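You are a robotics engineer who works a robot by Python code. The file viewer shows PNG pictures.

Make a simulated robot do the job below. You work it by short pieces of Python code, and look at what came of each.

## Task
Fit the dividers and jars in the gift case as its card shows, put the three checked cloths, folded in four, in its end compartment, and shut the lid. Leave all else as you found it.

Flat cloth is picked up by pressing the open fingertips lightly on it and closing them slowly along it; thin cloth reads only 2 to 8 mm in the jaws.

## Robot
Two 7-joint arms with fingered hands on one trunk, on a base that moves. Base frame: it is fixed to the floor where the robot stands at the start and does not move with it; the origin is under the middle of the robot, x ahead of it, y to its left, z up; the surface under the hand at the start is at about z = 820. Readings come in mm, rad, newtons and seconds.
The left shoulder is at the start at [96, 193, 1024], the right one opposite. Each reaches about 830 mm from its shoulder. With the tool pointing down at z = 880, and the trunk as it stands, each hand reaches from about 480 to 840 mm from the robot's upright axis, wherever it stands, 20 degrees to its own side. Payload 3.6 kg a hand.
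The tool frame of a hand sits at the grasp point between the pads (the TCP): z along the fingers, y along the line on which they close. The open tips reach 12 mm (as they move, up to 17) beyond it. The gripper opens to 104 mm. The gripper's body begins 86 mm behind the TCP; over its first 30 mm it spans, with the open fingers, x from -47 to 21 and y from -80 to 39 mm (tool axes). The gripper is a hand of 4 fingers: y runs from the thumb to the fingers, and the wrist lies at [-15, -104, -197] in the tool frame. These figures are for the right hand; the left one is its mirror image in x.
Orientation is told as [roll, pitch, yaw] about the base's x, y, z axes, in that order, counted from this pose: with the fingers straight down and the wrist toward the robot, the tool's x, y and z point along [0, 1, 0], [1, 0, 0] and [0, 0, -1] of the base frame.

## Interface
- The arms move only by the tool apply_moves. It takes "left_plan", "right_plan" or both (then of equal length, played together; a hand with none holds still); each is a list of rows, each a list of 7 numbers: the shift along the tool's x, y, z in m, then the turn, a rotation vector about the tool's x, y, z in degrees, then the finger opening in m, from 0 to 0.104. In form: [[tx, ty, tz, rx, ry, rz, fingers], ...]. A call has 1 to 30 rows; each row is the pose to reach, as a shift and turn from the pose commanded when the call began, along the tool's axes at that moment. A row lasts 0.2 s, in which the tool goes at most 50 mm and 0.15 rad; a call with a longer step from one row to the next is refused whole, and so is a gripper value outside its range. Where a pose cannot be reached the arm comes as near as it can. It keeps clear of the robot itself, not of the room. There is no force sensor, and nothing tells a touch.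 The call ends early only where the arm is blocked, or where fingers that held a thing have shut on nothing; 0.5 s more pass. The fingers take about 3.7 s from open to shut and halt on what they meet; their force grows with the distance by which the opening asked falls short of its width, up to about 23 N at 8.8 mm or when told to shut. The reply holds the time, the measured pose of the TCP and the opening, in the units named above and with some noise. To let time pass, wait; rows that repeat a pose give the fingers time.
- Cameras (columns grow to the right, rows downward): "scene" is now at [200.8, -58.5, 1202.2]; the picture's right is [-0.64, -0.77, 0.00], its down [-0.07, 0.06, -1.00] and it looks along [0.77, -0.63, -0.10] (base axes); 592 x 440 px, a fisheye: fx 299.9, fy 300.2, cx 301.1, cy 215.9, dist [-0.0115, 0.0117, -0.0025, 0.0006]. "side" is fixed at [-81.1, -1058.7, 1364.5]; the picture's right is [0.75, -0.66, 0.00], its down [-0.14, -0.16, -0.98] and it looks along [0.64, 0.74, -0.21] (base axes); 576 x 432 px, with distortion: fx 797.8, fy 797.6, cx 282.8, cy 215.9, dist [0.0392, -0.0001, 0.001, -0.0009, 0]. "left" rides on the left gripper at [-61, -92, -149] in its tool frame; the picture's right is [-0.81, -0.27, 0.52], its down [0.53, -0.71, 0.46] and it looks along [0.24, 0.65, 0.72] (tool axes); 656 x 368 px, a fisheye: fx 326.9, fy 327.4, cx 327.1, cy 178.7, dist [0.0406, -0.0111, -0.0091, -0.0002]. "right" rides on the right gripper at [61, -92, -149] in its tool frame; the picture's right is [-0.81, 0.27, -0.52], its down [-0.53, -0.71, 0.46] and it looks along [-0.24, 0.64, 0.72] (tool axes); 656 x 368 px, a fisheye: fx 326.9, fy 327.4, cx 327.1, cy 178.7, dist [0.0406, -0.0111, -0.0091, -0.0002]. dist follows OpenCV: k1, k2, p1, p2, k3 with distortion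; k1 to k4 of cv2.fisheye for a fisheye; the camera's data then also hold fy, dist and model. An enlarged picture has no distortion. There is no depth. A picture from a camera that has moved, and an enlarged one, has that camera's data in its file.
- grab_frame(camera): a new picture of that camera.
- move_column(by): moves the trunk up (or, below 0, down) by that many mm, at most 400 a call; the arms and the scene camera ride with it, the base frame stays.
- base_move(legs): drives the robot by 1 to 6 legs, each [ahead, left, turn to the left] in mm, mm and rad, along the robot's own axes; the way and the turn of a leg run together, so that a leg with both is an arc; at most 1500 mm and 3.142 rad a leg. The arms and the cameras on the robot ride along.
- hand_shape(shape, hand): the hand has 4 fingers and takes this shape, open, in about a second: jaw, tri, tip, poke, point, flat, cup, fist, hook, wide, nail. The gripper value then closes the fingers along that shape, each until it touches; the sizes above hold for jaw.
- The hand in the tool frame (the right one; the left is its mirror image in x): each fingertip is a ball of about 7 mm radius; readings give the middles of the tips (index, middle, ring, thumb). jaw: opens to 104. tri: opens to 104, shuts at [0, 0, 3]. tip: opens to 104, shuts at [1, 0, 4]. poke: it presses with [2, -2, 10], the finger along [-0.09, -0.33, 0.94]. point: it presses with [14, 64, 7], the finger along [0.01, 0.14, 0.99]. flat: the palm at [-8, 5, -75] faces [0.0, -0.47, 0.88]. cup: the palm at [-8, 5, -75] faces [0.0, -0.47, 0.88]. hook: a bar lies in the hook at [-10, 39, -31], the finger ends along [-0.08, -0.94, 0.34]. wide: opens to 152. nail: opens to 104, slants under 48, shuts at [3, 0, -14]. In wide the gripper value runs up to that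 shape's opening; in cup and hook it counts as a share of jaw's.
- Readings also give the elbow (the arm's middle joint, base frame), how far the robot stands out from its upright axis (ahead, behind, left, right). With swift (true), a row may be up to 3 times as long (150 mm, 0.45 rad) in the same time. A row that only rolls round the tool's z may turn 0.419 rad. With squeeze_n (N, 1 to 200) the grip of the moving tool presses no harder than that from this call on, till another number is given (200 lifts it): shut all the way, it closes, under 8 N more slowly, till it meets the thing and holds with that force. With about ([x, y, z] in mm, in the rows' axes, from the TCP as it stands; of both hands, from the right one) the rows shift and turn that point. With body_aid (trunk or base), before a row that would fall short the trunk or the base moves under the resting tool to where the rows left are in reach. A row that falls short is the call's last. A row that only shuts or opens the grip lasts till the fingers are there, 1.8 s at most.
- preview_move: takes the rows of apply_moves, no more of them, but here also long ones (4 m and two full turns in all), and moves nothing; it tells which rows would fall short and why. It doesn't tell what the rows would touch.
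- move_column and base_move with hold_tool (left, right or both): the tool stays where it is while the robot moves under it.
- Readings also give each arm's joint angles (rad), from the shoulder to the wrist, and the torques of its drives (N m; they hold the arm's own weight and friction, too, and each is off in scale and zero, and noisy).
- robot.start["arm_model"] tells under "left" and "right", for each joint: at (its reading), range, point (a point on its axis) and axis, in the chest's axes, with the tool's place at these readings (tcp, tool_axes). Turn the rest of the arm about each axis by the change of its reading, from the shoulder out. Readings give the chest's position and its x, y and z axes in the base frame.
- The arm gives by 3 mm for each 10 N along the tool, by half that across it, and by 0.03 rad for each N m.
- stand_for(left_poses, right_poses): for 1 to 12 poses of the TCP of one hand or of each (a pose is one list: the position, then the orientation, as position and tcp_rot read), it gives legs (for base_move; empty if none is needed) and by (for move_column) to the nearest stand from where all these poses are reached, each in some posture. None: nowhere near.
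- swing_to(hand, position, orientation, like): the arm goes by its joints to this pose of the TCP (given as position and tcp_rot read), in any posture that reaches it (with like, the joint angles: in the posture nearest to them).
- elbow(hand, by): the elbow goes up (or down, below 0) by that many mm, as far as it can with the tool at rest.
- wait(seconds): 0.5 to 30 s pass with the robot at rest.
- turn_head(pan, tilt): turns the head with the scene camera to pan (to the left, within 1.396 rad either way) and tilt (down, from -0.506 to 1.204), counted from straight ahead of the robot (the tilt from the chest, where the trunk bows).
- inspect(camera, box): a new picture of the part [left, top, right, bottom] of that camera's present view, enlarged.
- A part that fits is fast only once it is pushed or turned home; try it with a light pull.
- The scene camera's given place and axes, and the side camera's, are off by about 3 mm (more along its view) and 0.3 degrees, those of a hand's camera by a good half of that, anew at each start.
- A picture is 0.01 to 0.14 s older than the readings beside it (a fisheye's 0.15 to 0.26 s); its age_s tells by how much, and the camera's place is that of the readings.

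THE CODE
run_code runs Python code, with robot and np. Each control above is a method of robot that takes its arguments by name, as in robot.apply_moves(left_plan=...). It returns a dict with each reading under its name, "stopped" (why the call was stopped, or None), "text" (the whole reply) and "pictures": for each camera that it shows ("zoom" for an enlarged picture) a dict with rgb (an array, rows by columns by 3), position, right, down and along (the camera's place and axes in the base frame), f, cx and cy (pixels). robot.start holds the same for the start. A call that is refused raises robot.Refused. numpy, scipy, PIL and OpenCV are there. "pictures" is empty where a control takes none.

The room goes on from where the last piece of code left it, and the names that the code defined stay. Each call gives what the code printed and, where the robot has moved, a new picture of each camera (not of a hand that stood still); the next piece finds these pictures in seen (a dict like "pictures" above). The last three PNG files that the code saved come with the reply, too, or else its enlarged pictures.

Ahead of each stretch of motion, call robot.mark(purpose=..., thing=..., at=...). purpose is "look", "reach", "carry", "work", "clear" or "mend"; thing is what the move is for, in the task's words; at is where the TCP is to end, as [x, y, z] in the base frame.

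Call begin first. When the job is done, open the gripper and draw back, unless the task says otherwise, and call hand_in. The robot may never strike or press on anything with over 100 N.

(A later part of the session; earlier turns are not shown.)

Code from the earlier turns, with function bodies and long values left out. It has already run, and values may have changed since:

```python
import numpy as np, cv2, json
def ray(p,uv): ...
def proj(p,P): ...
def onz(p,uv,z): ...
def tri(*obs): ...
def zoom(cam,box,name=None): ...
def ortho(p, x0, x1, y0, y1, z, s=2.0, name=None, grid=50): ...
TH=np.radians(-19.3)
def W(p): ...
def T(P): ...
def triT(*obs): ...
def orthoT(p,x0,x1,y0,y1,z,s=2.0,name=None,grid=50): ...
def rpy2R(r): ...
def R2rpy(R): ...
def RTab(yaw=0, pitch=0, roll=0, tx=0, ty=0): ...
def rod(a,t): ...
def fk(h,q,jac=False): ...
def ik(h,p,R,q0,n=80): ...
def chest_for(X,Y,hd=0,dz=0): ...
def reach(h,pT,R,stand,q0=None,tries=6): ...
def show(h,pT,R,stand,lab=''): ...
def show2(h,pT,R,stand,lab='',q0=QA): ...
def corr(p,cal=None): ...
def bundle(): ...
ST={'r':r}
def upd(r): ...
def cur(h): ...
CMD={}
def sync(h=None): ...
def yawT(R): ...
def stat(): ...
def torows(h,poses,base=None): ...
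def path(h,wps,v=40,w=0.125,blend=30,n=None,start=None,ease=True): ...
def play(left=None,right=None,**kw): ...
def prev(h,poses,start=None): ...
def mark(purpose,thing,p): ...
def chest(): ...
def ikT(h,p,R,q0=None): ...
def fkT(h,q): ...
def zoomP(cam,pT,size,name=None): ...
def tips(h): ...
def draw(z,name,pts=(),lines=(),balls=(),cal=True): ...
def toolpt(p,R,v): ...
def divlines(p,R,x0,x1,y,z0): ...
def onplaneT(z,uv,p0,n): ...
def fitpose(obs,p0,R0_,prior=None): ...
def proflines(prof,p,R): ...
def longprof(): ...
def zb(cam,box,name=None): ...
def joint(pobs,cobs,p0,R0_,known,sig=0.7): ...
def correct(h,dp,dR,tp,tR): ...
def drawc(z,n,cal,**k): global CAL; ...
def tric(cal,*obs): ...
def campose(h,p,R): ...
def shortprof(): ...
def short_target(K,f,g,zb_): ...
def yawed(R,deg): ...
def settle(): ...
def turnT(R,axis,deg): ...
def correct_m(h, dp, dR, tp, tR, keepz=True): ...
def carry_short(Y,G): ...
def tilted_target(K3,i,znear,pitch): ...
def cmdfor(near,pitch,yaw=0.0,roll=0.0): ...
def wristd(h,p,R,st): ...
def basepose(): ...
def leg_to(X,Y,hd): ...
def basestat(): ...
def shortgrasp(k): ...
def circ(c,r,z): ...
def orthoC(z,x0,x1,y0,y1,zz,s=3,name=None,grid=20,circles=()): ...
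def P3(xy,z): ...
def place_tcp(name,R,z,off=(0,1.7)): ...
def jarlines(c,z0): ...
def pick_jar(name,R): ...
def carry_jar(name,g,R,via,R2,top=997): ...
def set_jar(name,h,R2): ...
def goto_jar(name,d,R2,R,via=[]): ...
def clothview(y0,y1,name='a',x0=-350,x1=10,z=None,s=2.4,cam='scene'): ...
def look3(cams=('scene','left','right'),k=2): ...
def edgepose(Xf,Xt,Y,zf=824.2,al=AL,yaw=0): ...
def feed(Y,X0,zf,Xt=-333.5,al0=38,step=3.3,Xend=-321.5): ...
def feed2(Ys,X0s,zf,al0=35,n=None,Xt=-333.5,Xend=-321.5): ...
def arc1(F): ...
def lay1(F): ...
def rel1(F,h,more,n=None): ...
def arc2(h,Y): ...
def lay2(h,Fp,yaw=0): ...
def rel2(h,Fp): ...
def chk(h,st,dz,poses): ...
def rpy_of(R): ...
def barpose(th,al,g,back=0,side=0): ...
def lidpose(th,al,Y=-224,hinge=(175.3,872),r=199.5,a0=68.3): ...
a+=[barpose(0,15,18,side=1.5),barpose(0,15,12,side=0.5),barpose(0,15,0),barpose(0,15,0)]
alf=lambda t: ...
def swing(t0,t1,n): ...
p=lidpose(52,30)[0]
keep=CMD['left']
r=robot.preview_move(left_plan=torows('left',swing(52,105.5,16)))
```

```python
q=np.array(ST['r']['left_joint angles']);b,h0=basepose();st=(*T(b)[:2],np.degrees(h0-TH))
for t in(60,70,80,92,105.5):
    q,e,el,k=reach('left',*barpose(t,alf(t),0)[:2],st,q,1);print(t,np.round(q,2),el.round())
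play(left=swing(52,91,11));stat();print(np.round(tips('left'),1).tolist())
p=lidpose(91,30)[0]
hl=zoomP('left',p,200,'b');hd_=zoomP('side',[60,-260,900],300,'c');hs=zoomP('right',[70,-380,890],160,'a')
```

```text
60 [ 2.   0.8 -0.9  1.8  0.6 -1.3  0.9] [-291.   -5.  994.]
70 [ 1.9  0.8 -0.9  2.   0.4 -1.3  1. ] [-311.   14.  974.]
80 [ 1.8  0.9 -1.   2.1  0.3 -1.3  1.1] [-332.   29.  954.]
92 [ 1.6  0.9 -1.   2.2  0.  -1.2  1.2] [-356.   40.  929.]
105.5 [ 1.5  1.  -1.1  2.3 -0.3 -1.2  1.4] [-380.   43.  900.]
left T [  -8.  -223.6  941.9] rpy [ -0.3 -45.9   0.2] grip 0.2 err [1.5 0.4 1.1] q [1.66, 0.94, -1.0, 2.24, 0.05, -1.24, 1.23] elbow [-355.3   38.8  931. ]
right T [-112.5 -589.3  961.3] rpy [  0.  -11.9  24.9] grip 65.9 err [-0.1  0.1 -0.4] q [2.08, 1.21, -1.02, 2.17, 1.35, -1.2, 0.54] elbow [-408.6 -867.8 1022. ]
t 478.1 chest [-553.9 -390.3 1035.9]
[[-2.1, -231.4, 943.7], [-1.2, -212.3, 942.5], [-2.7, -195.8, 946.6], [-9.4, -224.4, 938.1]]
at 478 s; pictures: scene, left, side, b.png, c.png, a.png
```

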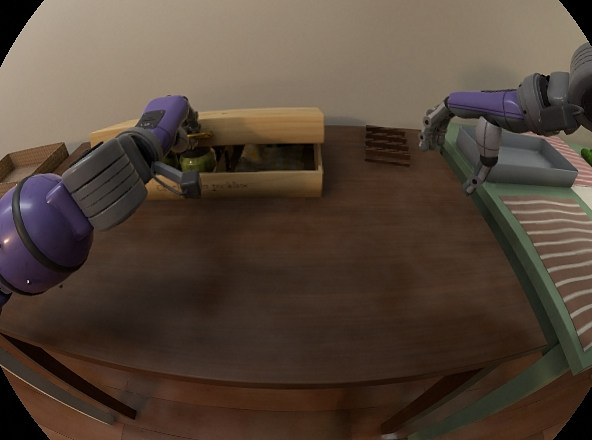

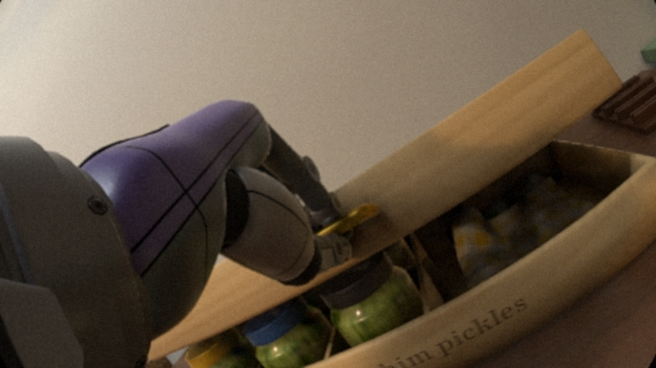

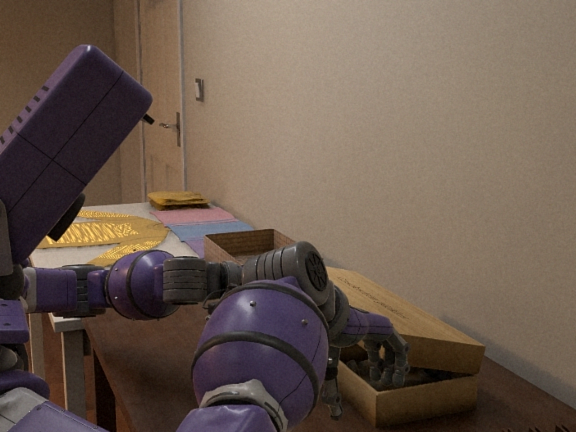

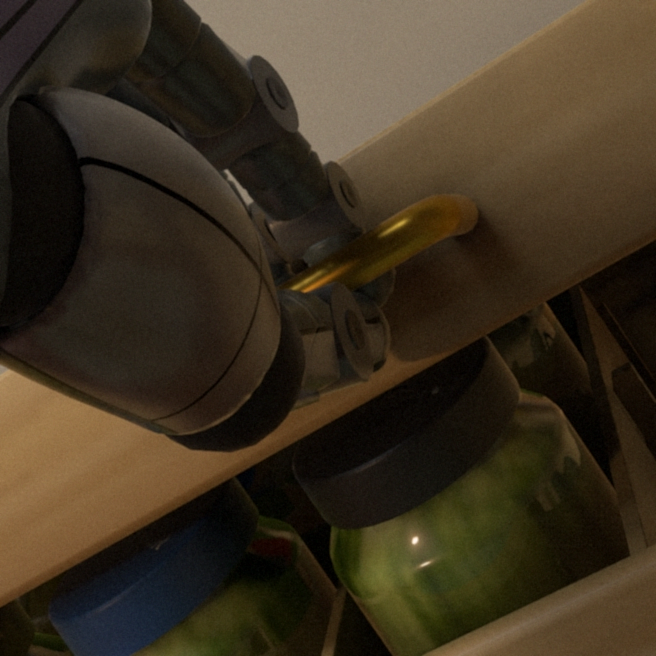

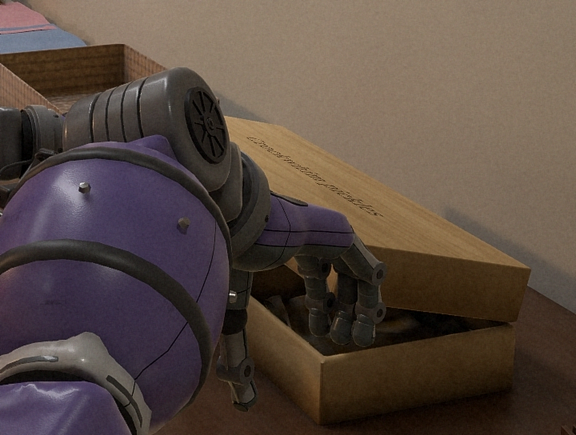

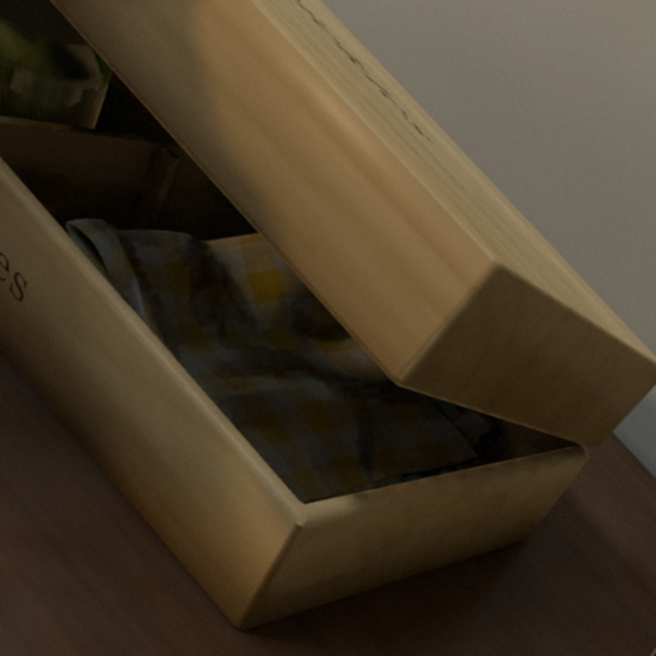

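```python
play(left=[barpose(t,alf(t),0) for t in(93,96,99,101.5,103.5,104.8,105.6)]);settle();stat();print(np.round(tips('left'),1).tolist())
p=lidpose(105,30)[0]
hl=zoomP('left',p+[10,-40,-15],240,'b');hd_=zoomP('side',[60,-400,870],140,'c');hs=zoomP('right',[70,-400,875],160,'a')
```

```text
left T [ -19.4 -223.3  894.4] rpy [ -0.  -52.1   0.1] grip 0.0 err [1.7 0.7 2.7] q [1.45, 0.96, -1.03, 2.25, -0.3, -1.16, 1.38] elbow [-380.6   41.5  897. ]
right T [-112.5 -589.3  961.8] rpy [  0.  -11.9  24.9] grip 65.9 err [-0.2  0.   0.1] q [2.08, 1.21, -1.02, 2.17, 1.35, -1.2, 0.54] elbow [-408.6 -867.8 1022. ]
t 480.4 chest [-554.1 -390.5 1035.9]
[[-12.3, -230.8, 896.8], [-14.6, -212.5, 897.0], [-14.6, -195.5, 899.8], [-19.2, -224.0, 890.6]]
at 480 s; pictures: scene, left, side, b.png, c.png, a.png
```

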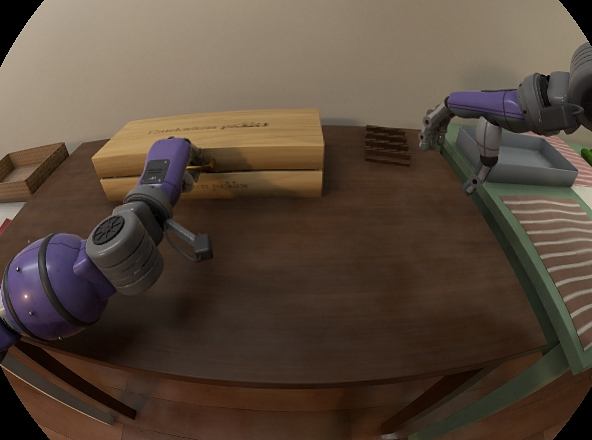

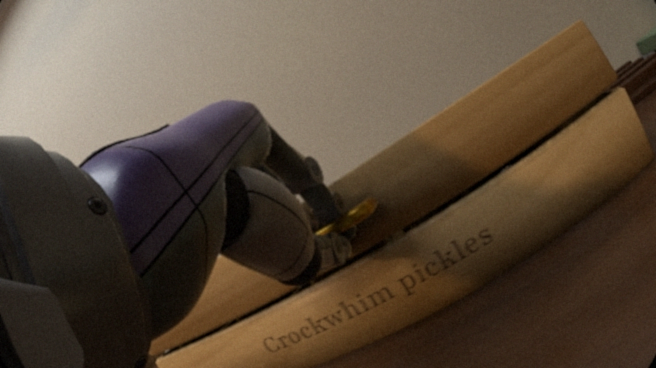

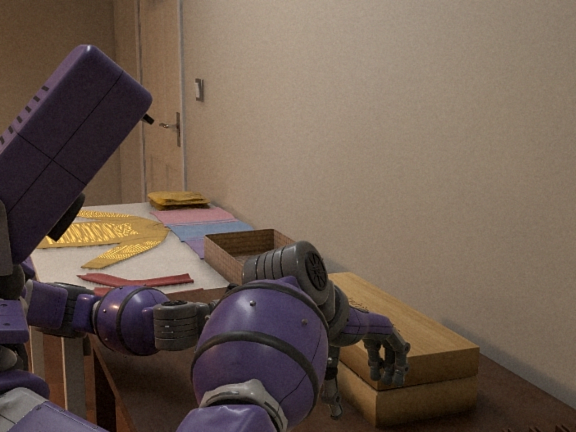

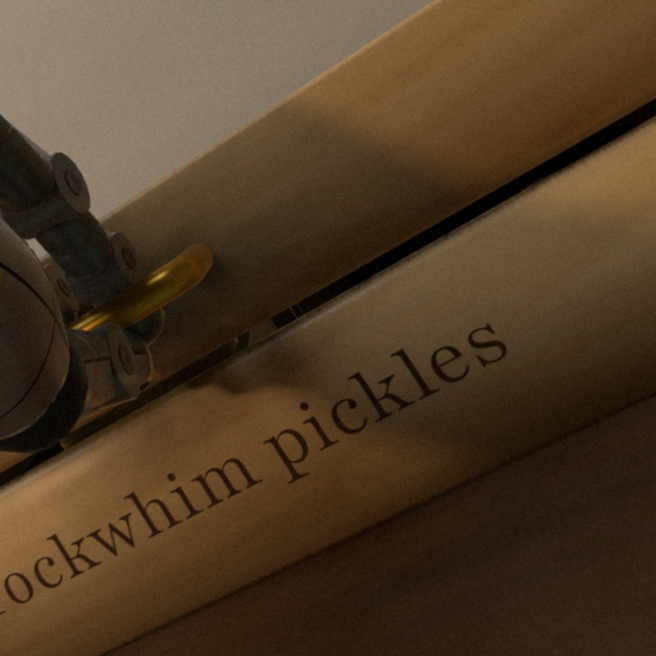

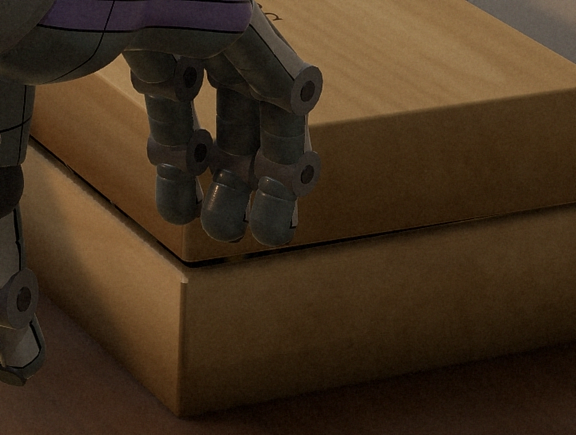

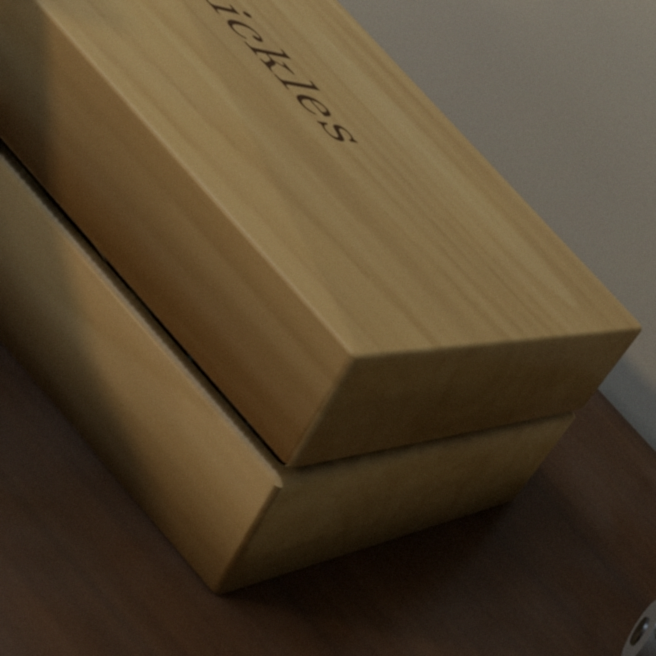

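```python
play(left=[barpose(t,52,0) for t in(106.2,106.8,107.2)]);settle();stat();print(np.round(tips('left'),1).tolist());print(ST['r']['left_joint torques'])
hl=zoomP('left',p+[10,-40,-15],240,'b');hd_=zoomP('side',[60,-400,870],140,'c');hs=zoomP('right',[70,-400,875],160,'a')
```

```text
left T [ -19.8 -223.4  890.3] rpy [ -0.  -52.1   0.1] grip 0.0 err [1.8 0.6 4.2] q [1.46, 0.96, -1.05, 2.25, -0.32, -1.16, 1.4] elbow [-380.9   42.5  898. ]
right T [-112.7 -589.3  961.8] rpy [  0.  -11.9  24.9] grip 65.9 err [-0.3  0.1  0.1] q [2.08, 1.21, -1.02, 2.17, 1.35, -1.21, 0.54] elbow [-408.6 -867.8 1022. ]
t 481.7 chest [-554.2 -390.4 1035.9]
[[-12.7, -231.0, 892.7], [-15.0, -212.6, 892.9], [-15.0, -195.6, 895.7], [-21.4, -224.9, 887.0]]
[14.84, 3.42, 5.93, 6.28, -0.92, 0.4, 0.1]
at 482 s; pictures: scene, left, side, b.png, c.png, a.png
```

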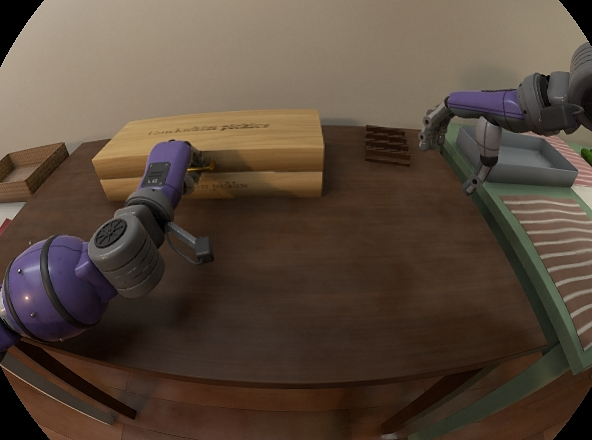

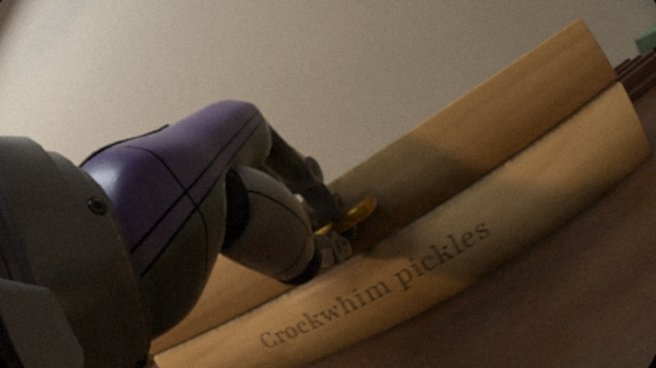

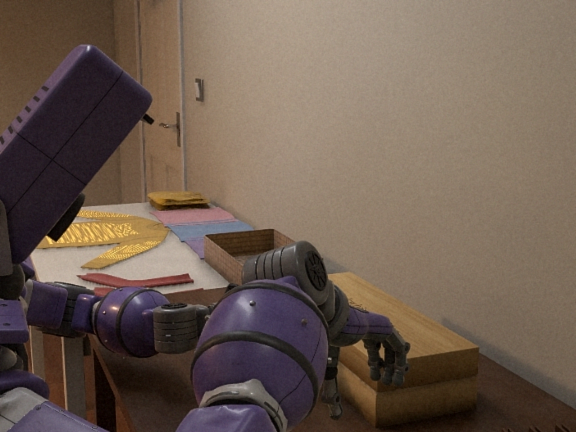

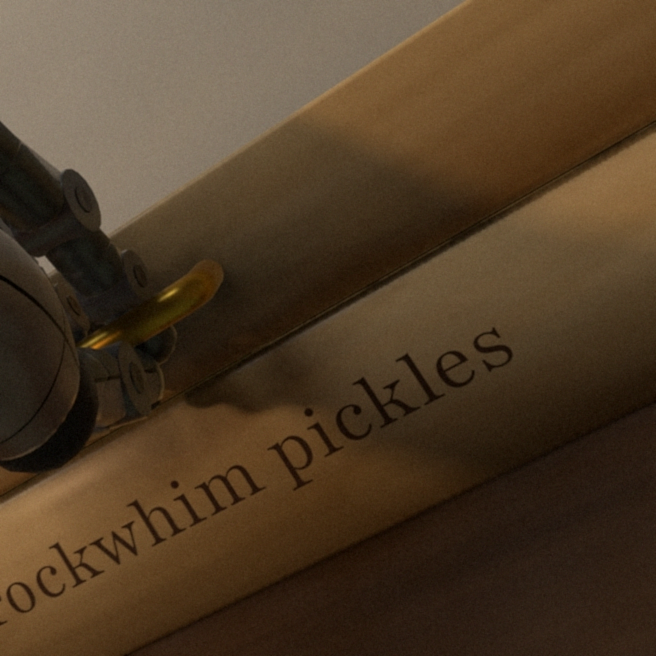

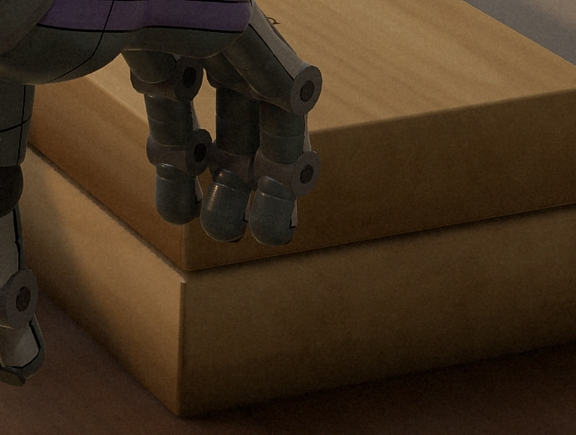

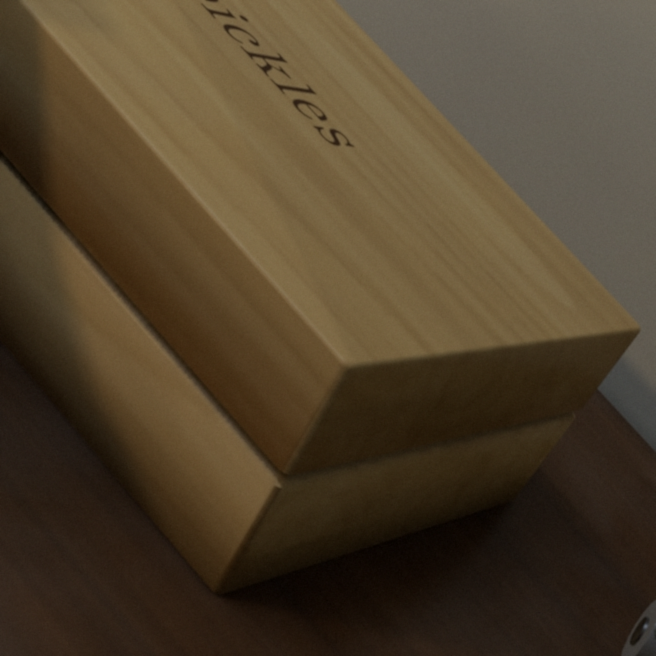

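```python
mark('clear','lid',[-130,-200,985])
a=[barpose(106.4,52,12,side=-1),barpose(106.2,52,20,side=-2.5,back=1),barpose(106.2,52,26,side=-3.5,back=4),barpose(106.2,52,28,side=-3.5,back=12)]
a+=path('left',[(*barpose(106.2,50,32,side=-2,back=36),12),([-85,-215,955],RTab(0,-32),80,22),([-110,-190,985],RTab(0,-15),104,22)],start=a[-1])
a+=[a[-1]]*2
Rr=[(CMD['right'][0],CMD['right'][1],104)]*len(a)
print(robot.preview_move(left_plan=torows('left',a))['text'][:200])
play(left=a,right=Rr);settle();stat()
hs=zoomP('scene',[80,-216,880],260,'a');hl=zoomP('left',[10,-300,872],240,'b');hr=zoomP('right',[70,-400,875],160,'c')
```

```text
every row is in reach
left fingertips at the last pose, as now bent (base frame): [[705.0, -84.0, 983.0], [710.0, -66.0, 984.0], [717.0, -50.0, 986.0], [699.0, -74.0, 983.0]]
left T [-111.2 -189.8  985.2] rpy [  0.  -15.1  -0. ] grip 98.3 err [-1.2  0.2  0.2] q [1.96, 1.01, -0.77, 2.29, 1.0, -1.7, 1.0] elbow [-354.6   54.9  998. ]
right T [-113.4 -588.4  962.3] rpy [ -0.1 -12.   24.9] grip 95.8 err [-1.1  1.   0.6] q [2.08, 1.21, -1.02, 2.17, 1.35, -1.21, 0.55] elbow [-407.7 -867.5 1021. ]
t 486.0 chest [-554.8 -390.5 1035.3]
at 487 s; pictures: scene, right, left, side, a.png, b.png, c.png
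```

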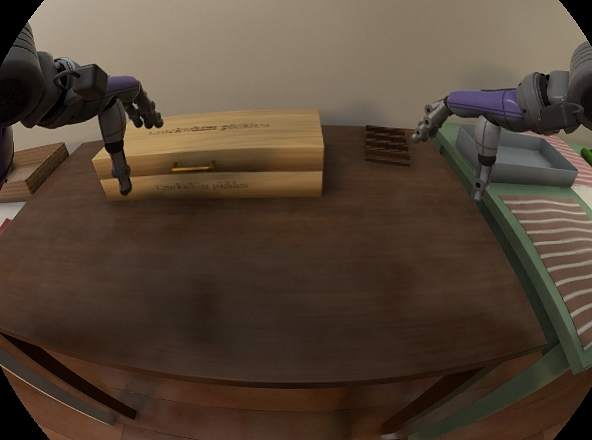

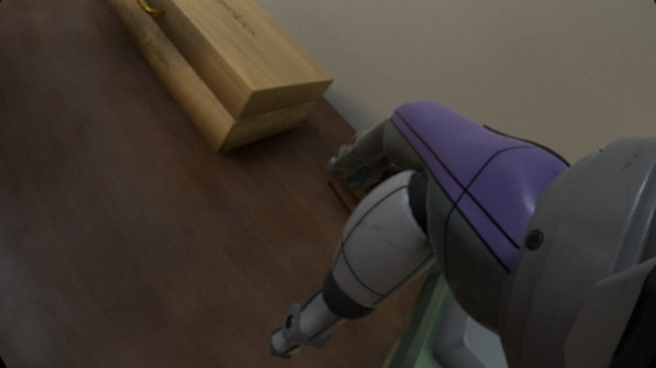

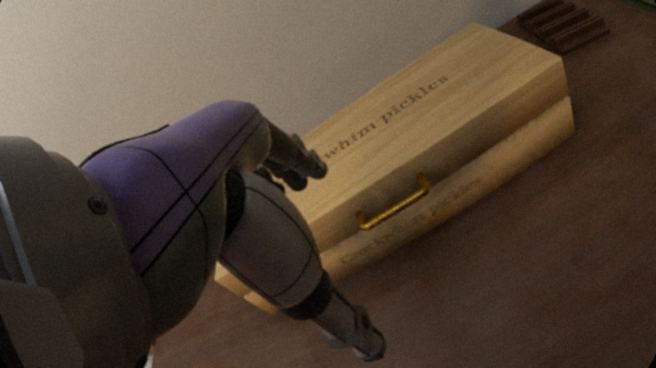

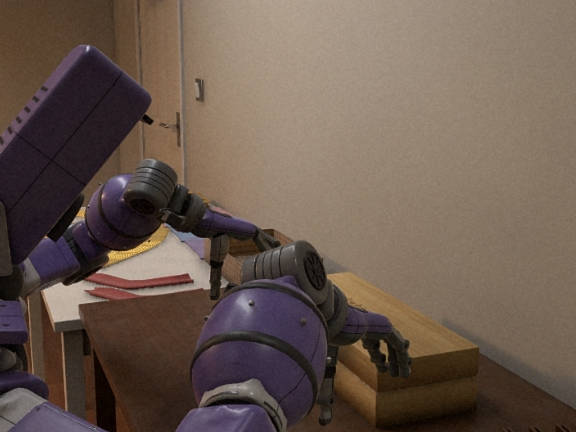

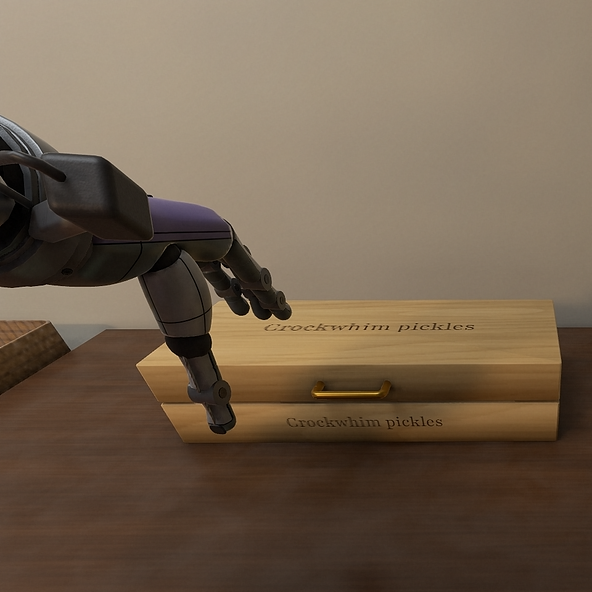

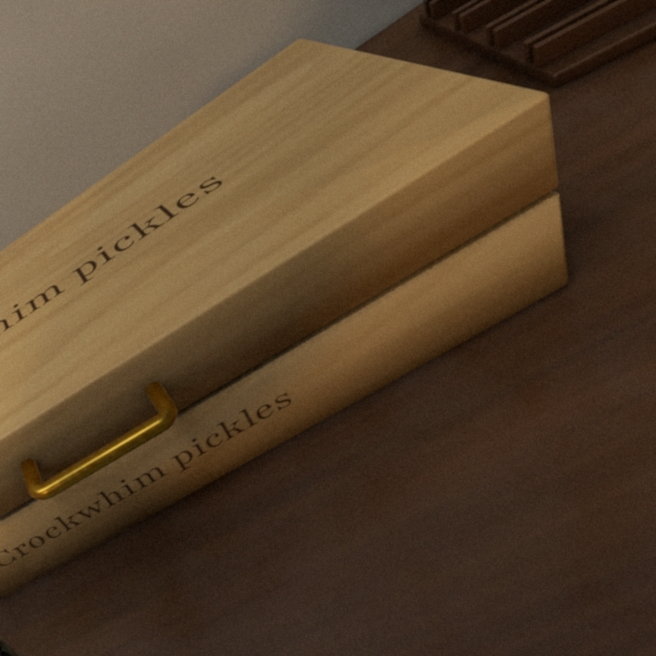

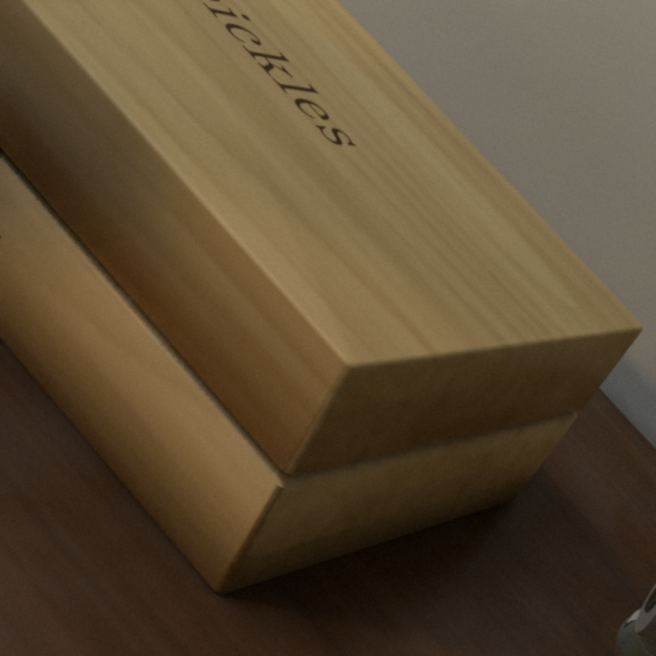

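```python
for lab,ul,ur in(('front top',(550,92),(345,366)),('back top',(300,39),(641,328)),('lid front bottom',(558,190),(289,474)),('case front top',(560,195),(280,487)),('case front bottom',(568,286),(222,593))):
    X,e=tri((corr(hl),ul),(corr(hr),ur));print(lab,T(X).round(1),e)
z=zoomP('side',[80,-434,872],110,'a')
```

```text
front top [  -1.2 -434.5  918.1] [1.2, 1.2]
back top [ 172.6 -434.9  917.2] [1.1, 1.1]
lid front bottom [   0.7 -434.2  872.6] [0.8, 0.8]
case front top [  -0.  -434.7  868.6] [0.4, 0.4]
case front bottom [   1.2 -434.3  815.9] [0.9, 0.9]
at 489 s; pictures: a.png
```

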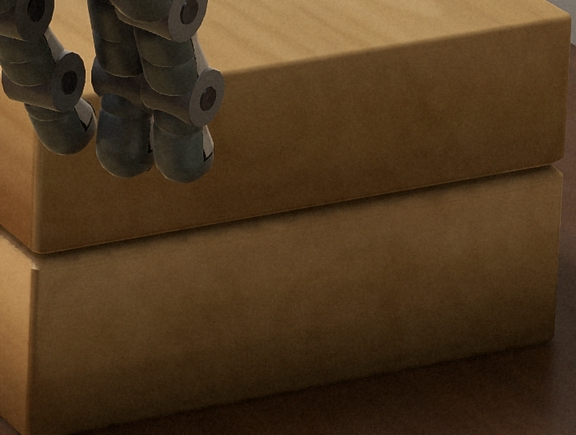

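Request:
hand_in()

```text
Handed in.
```

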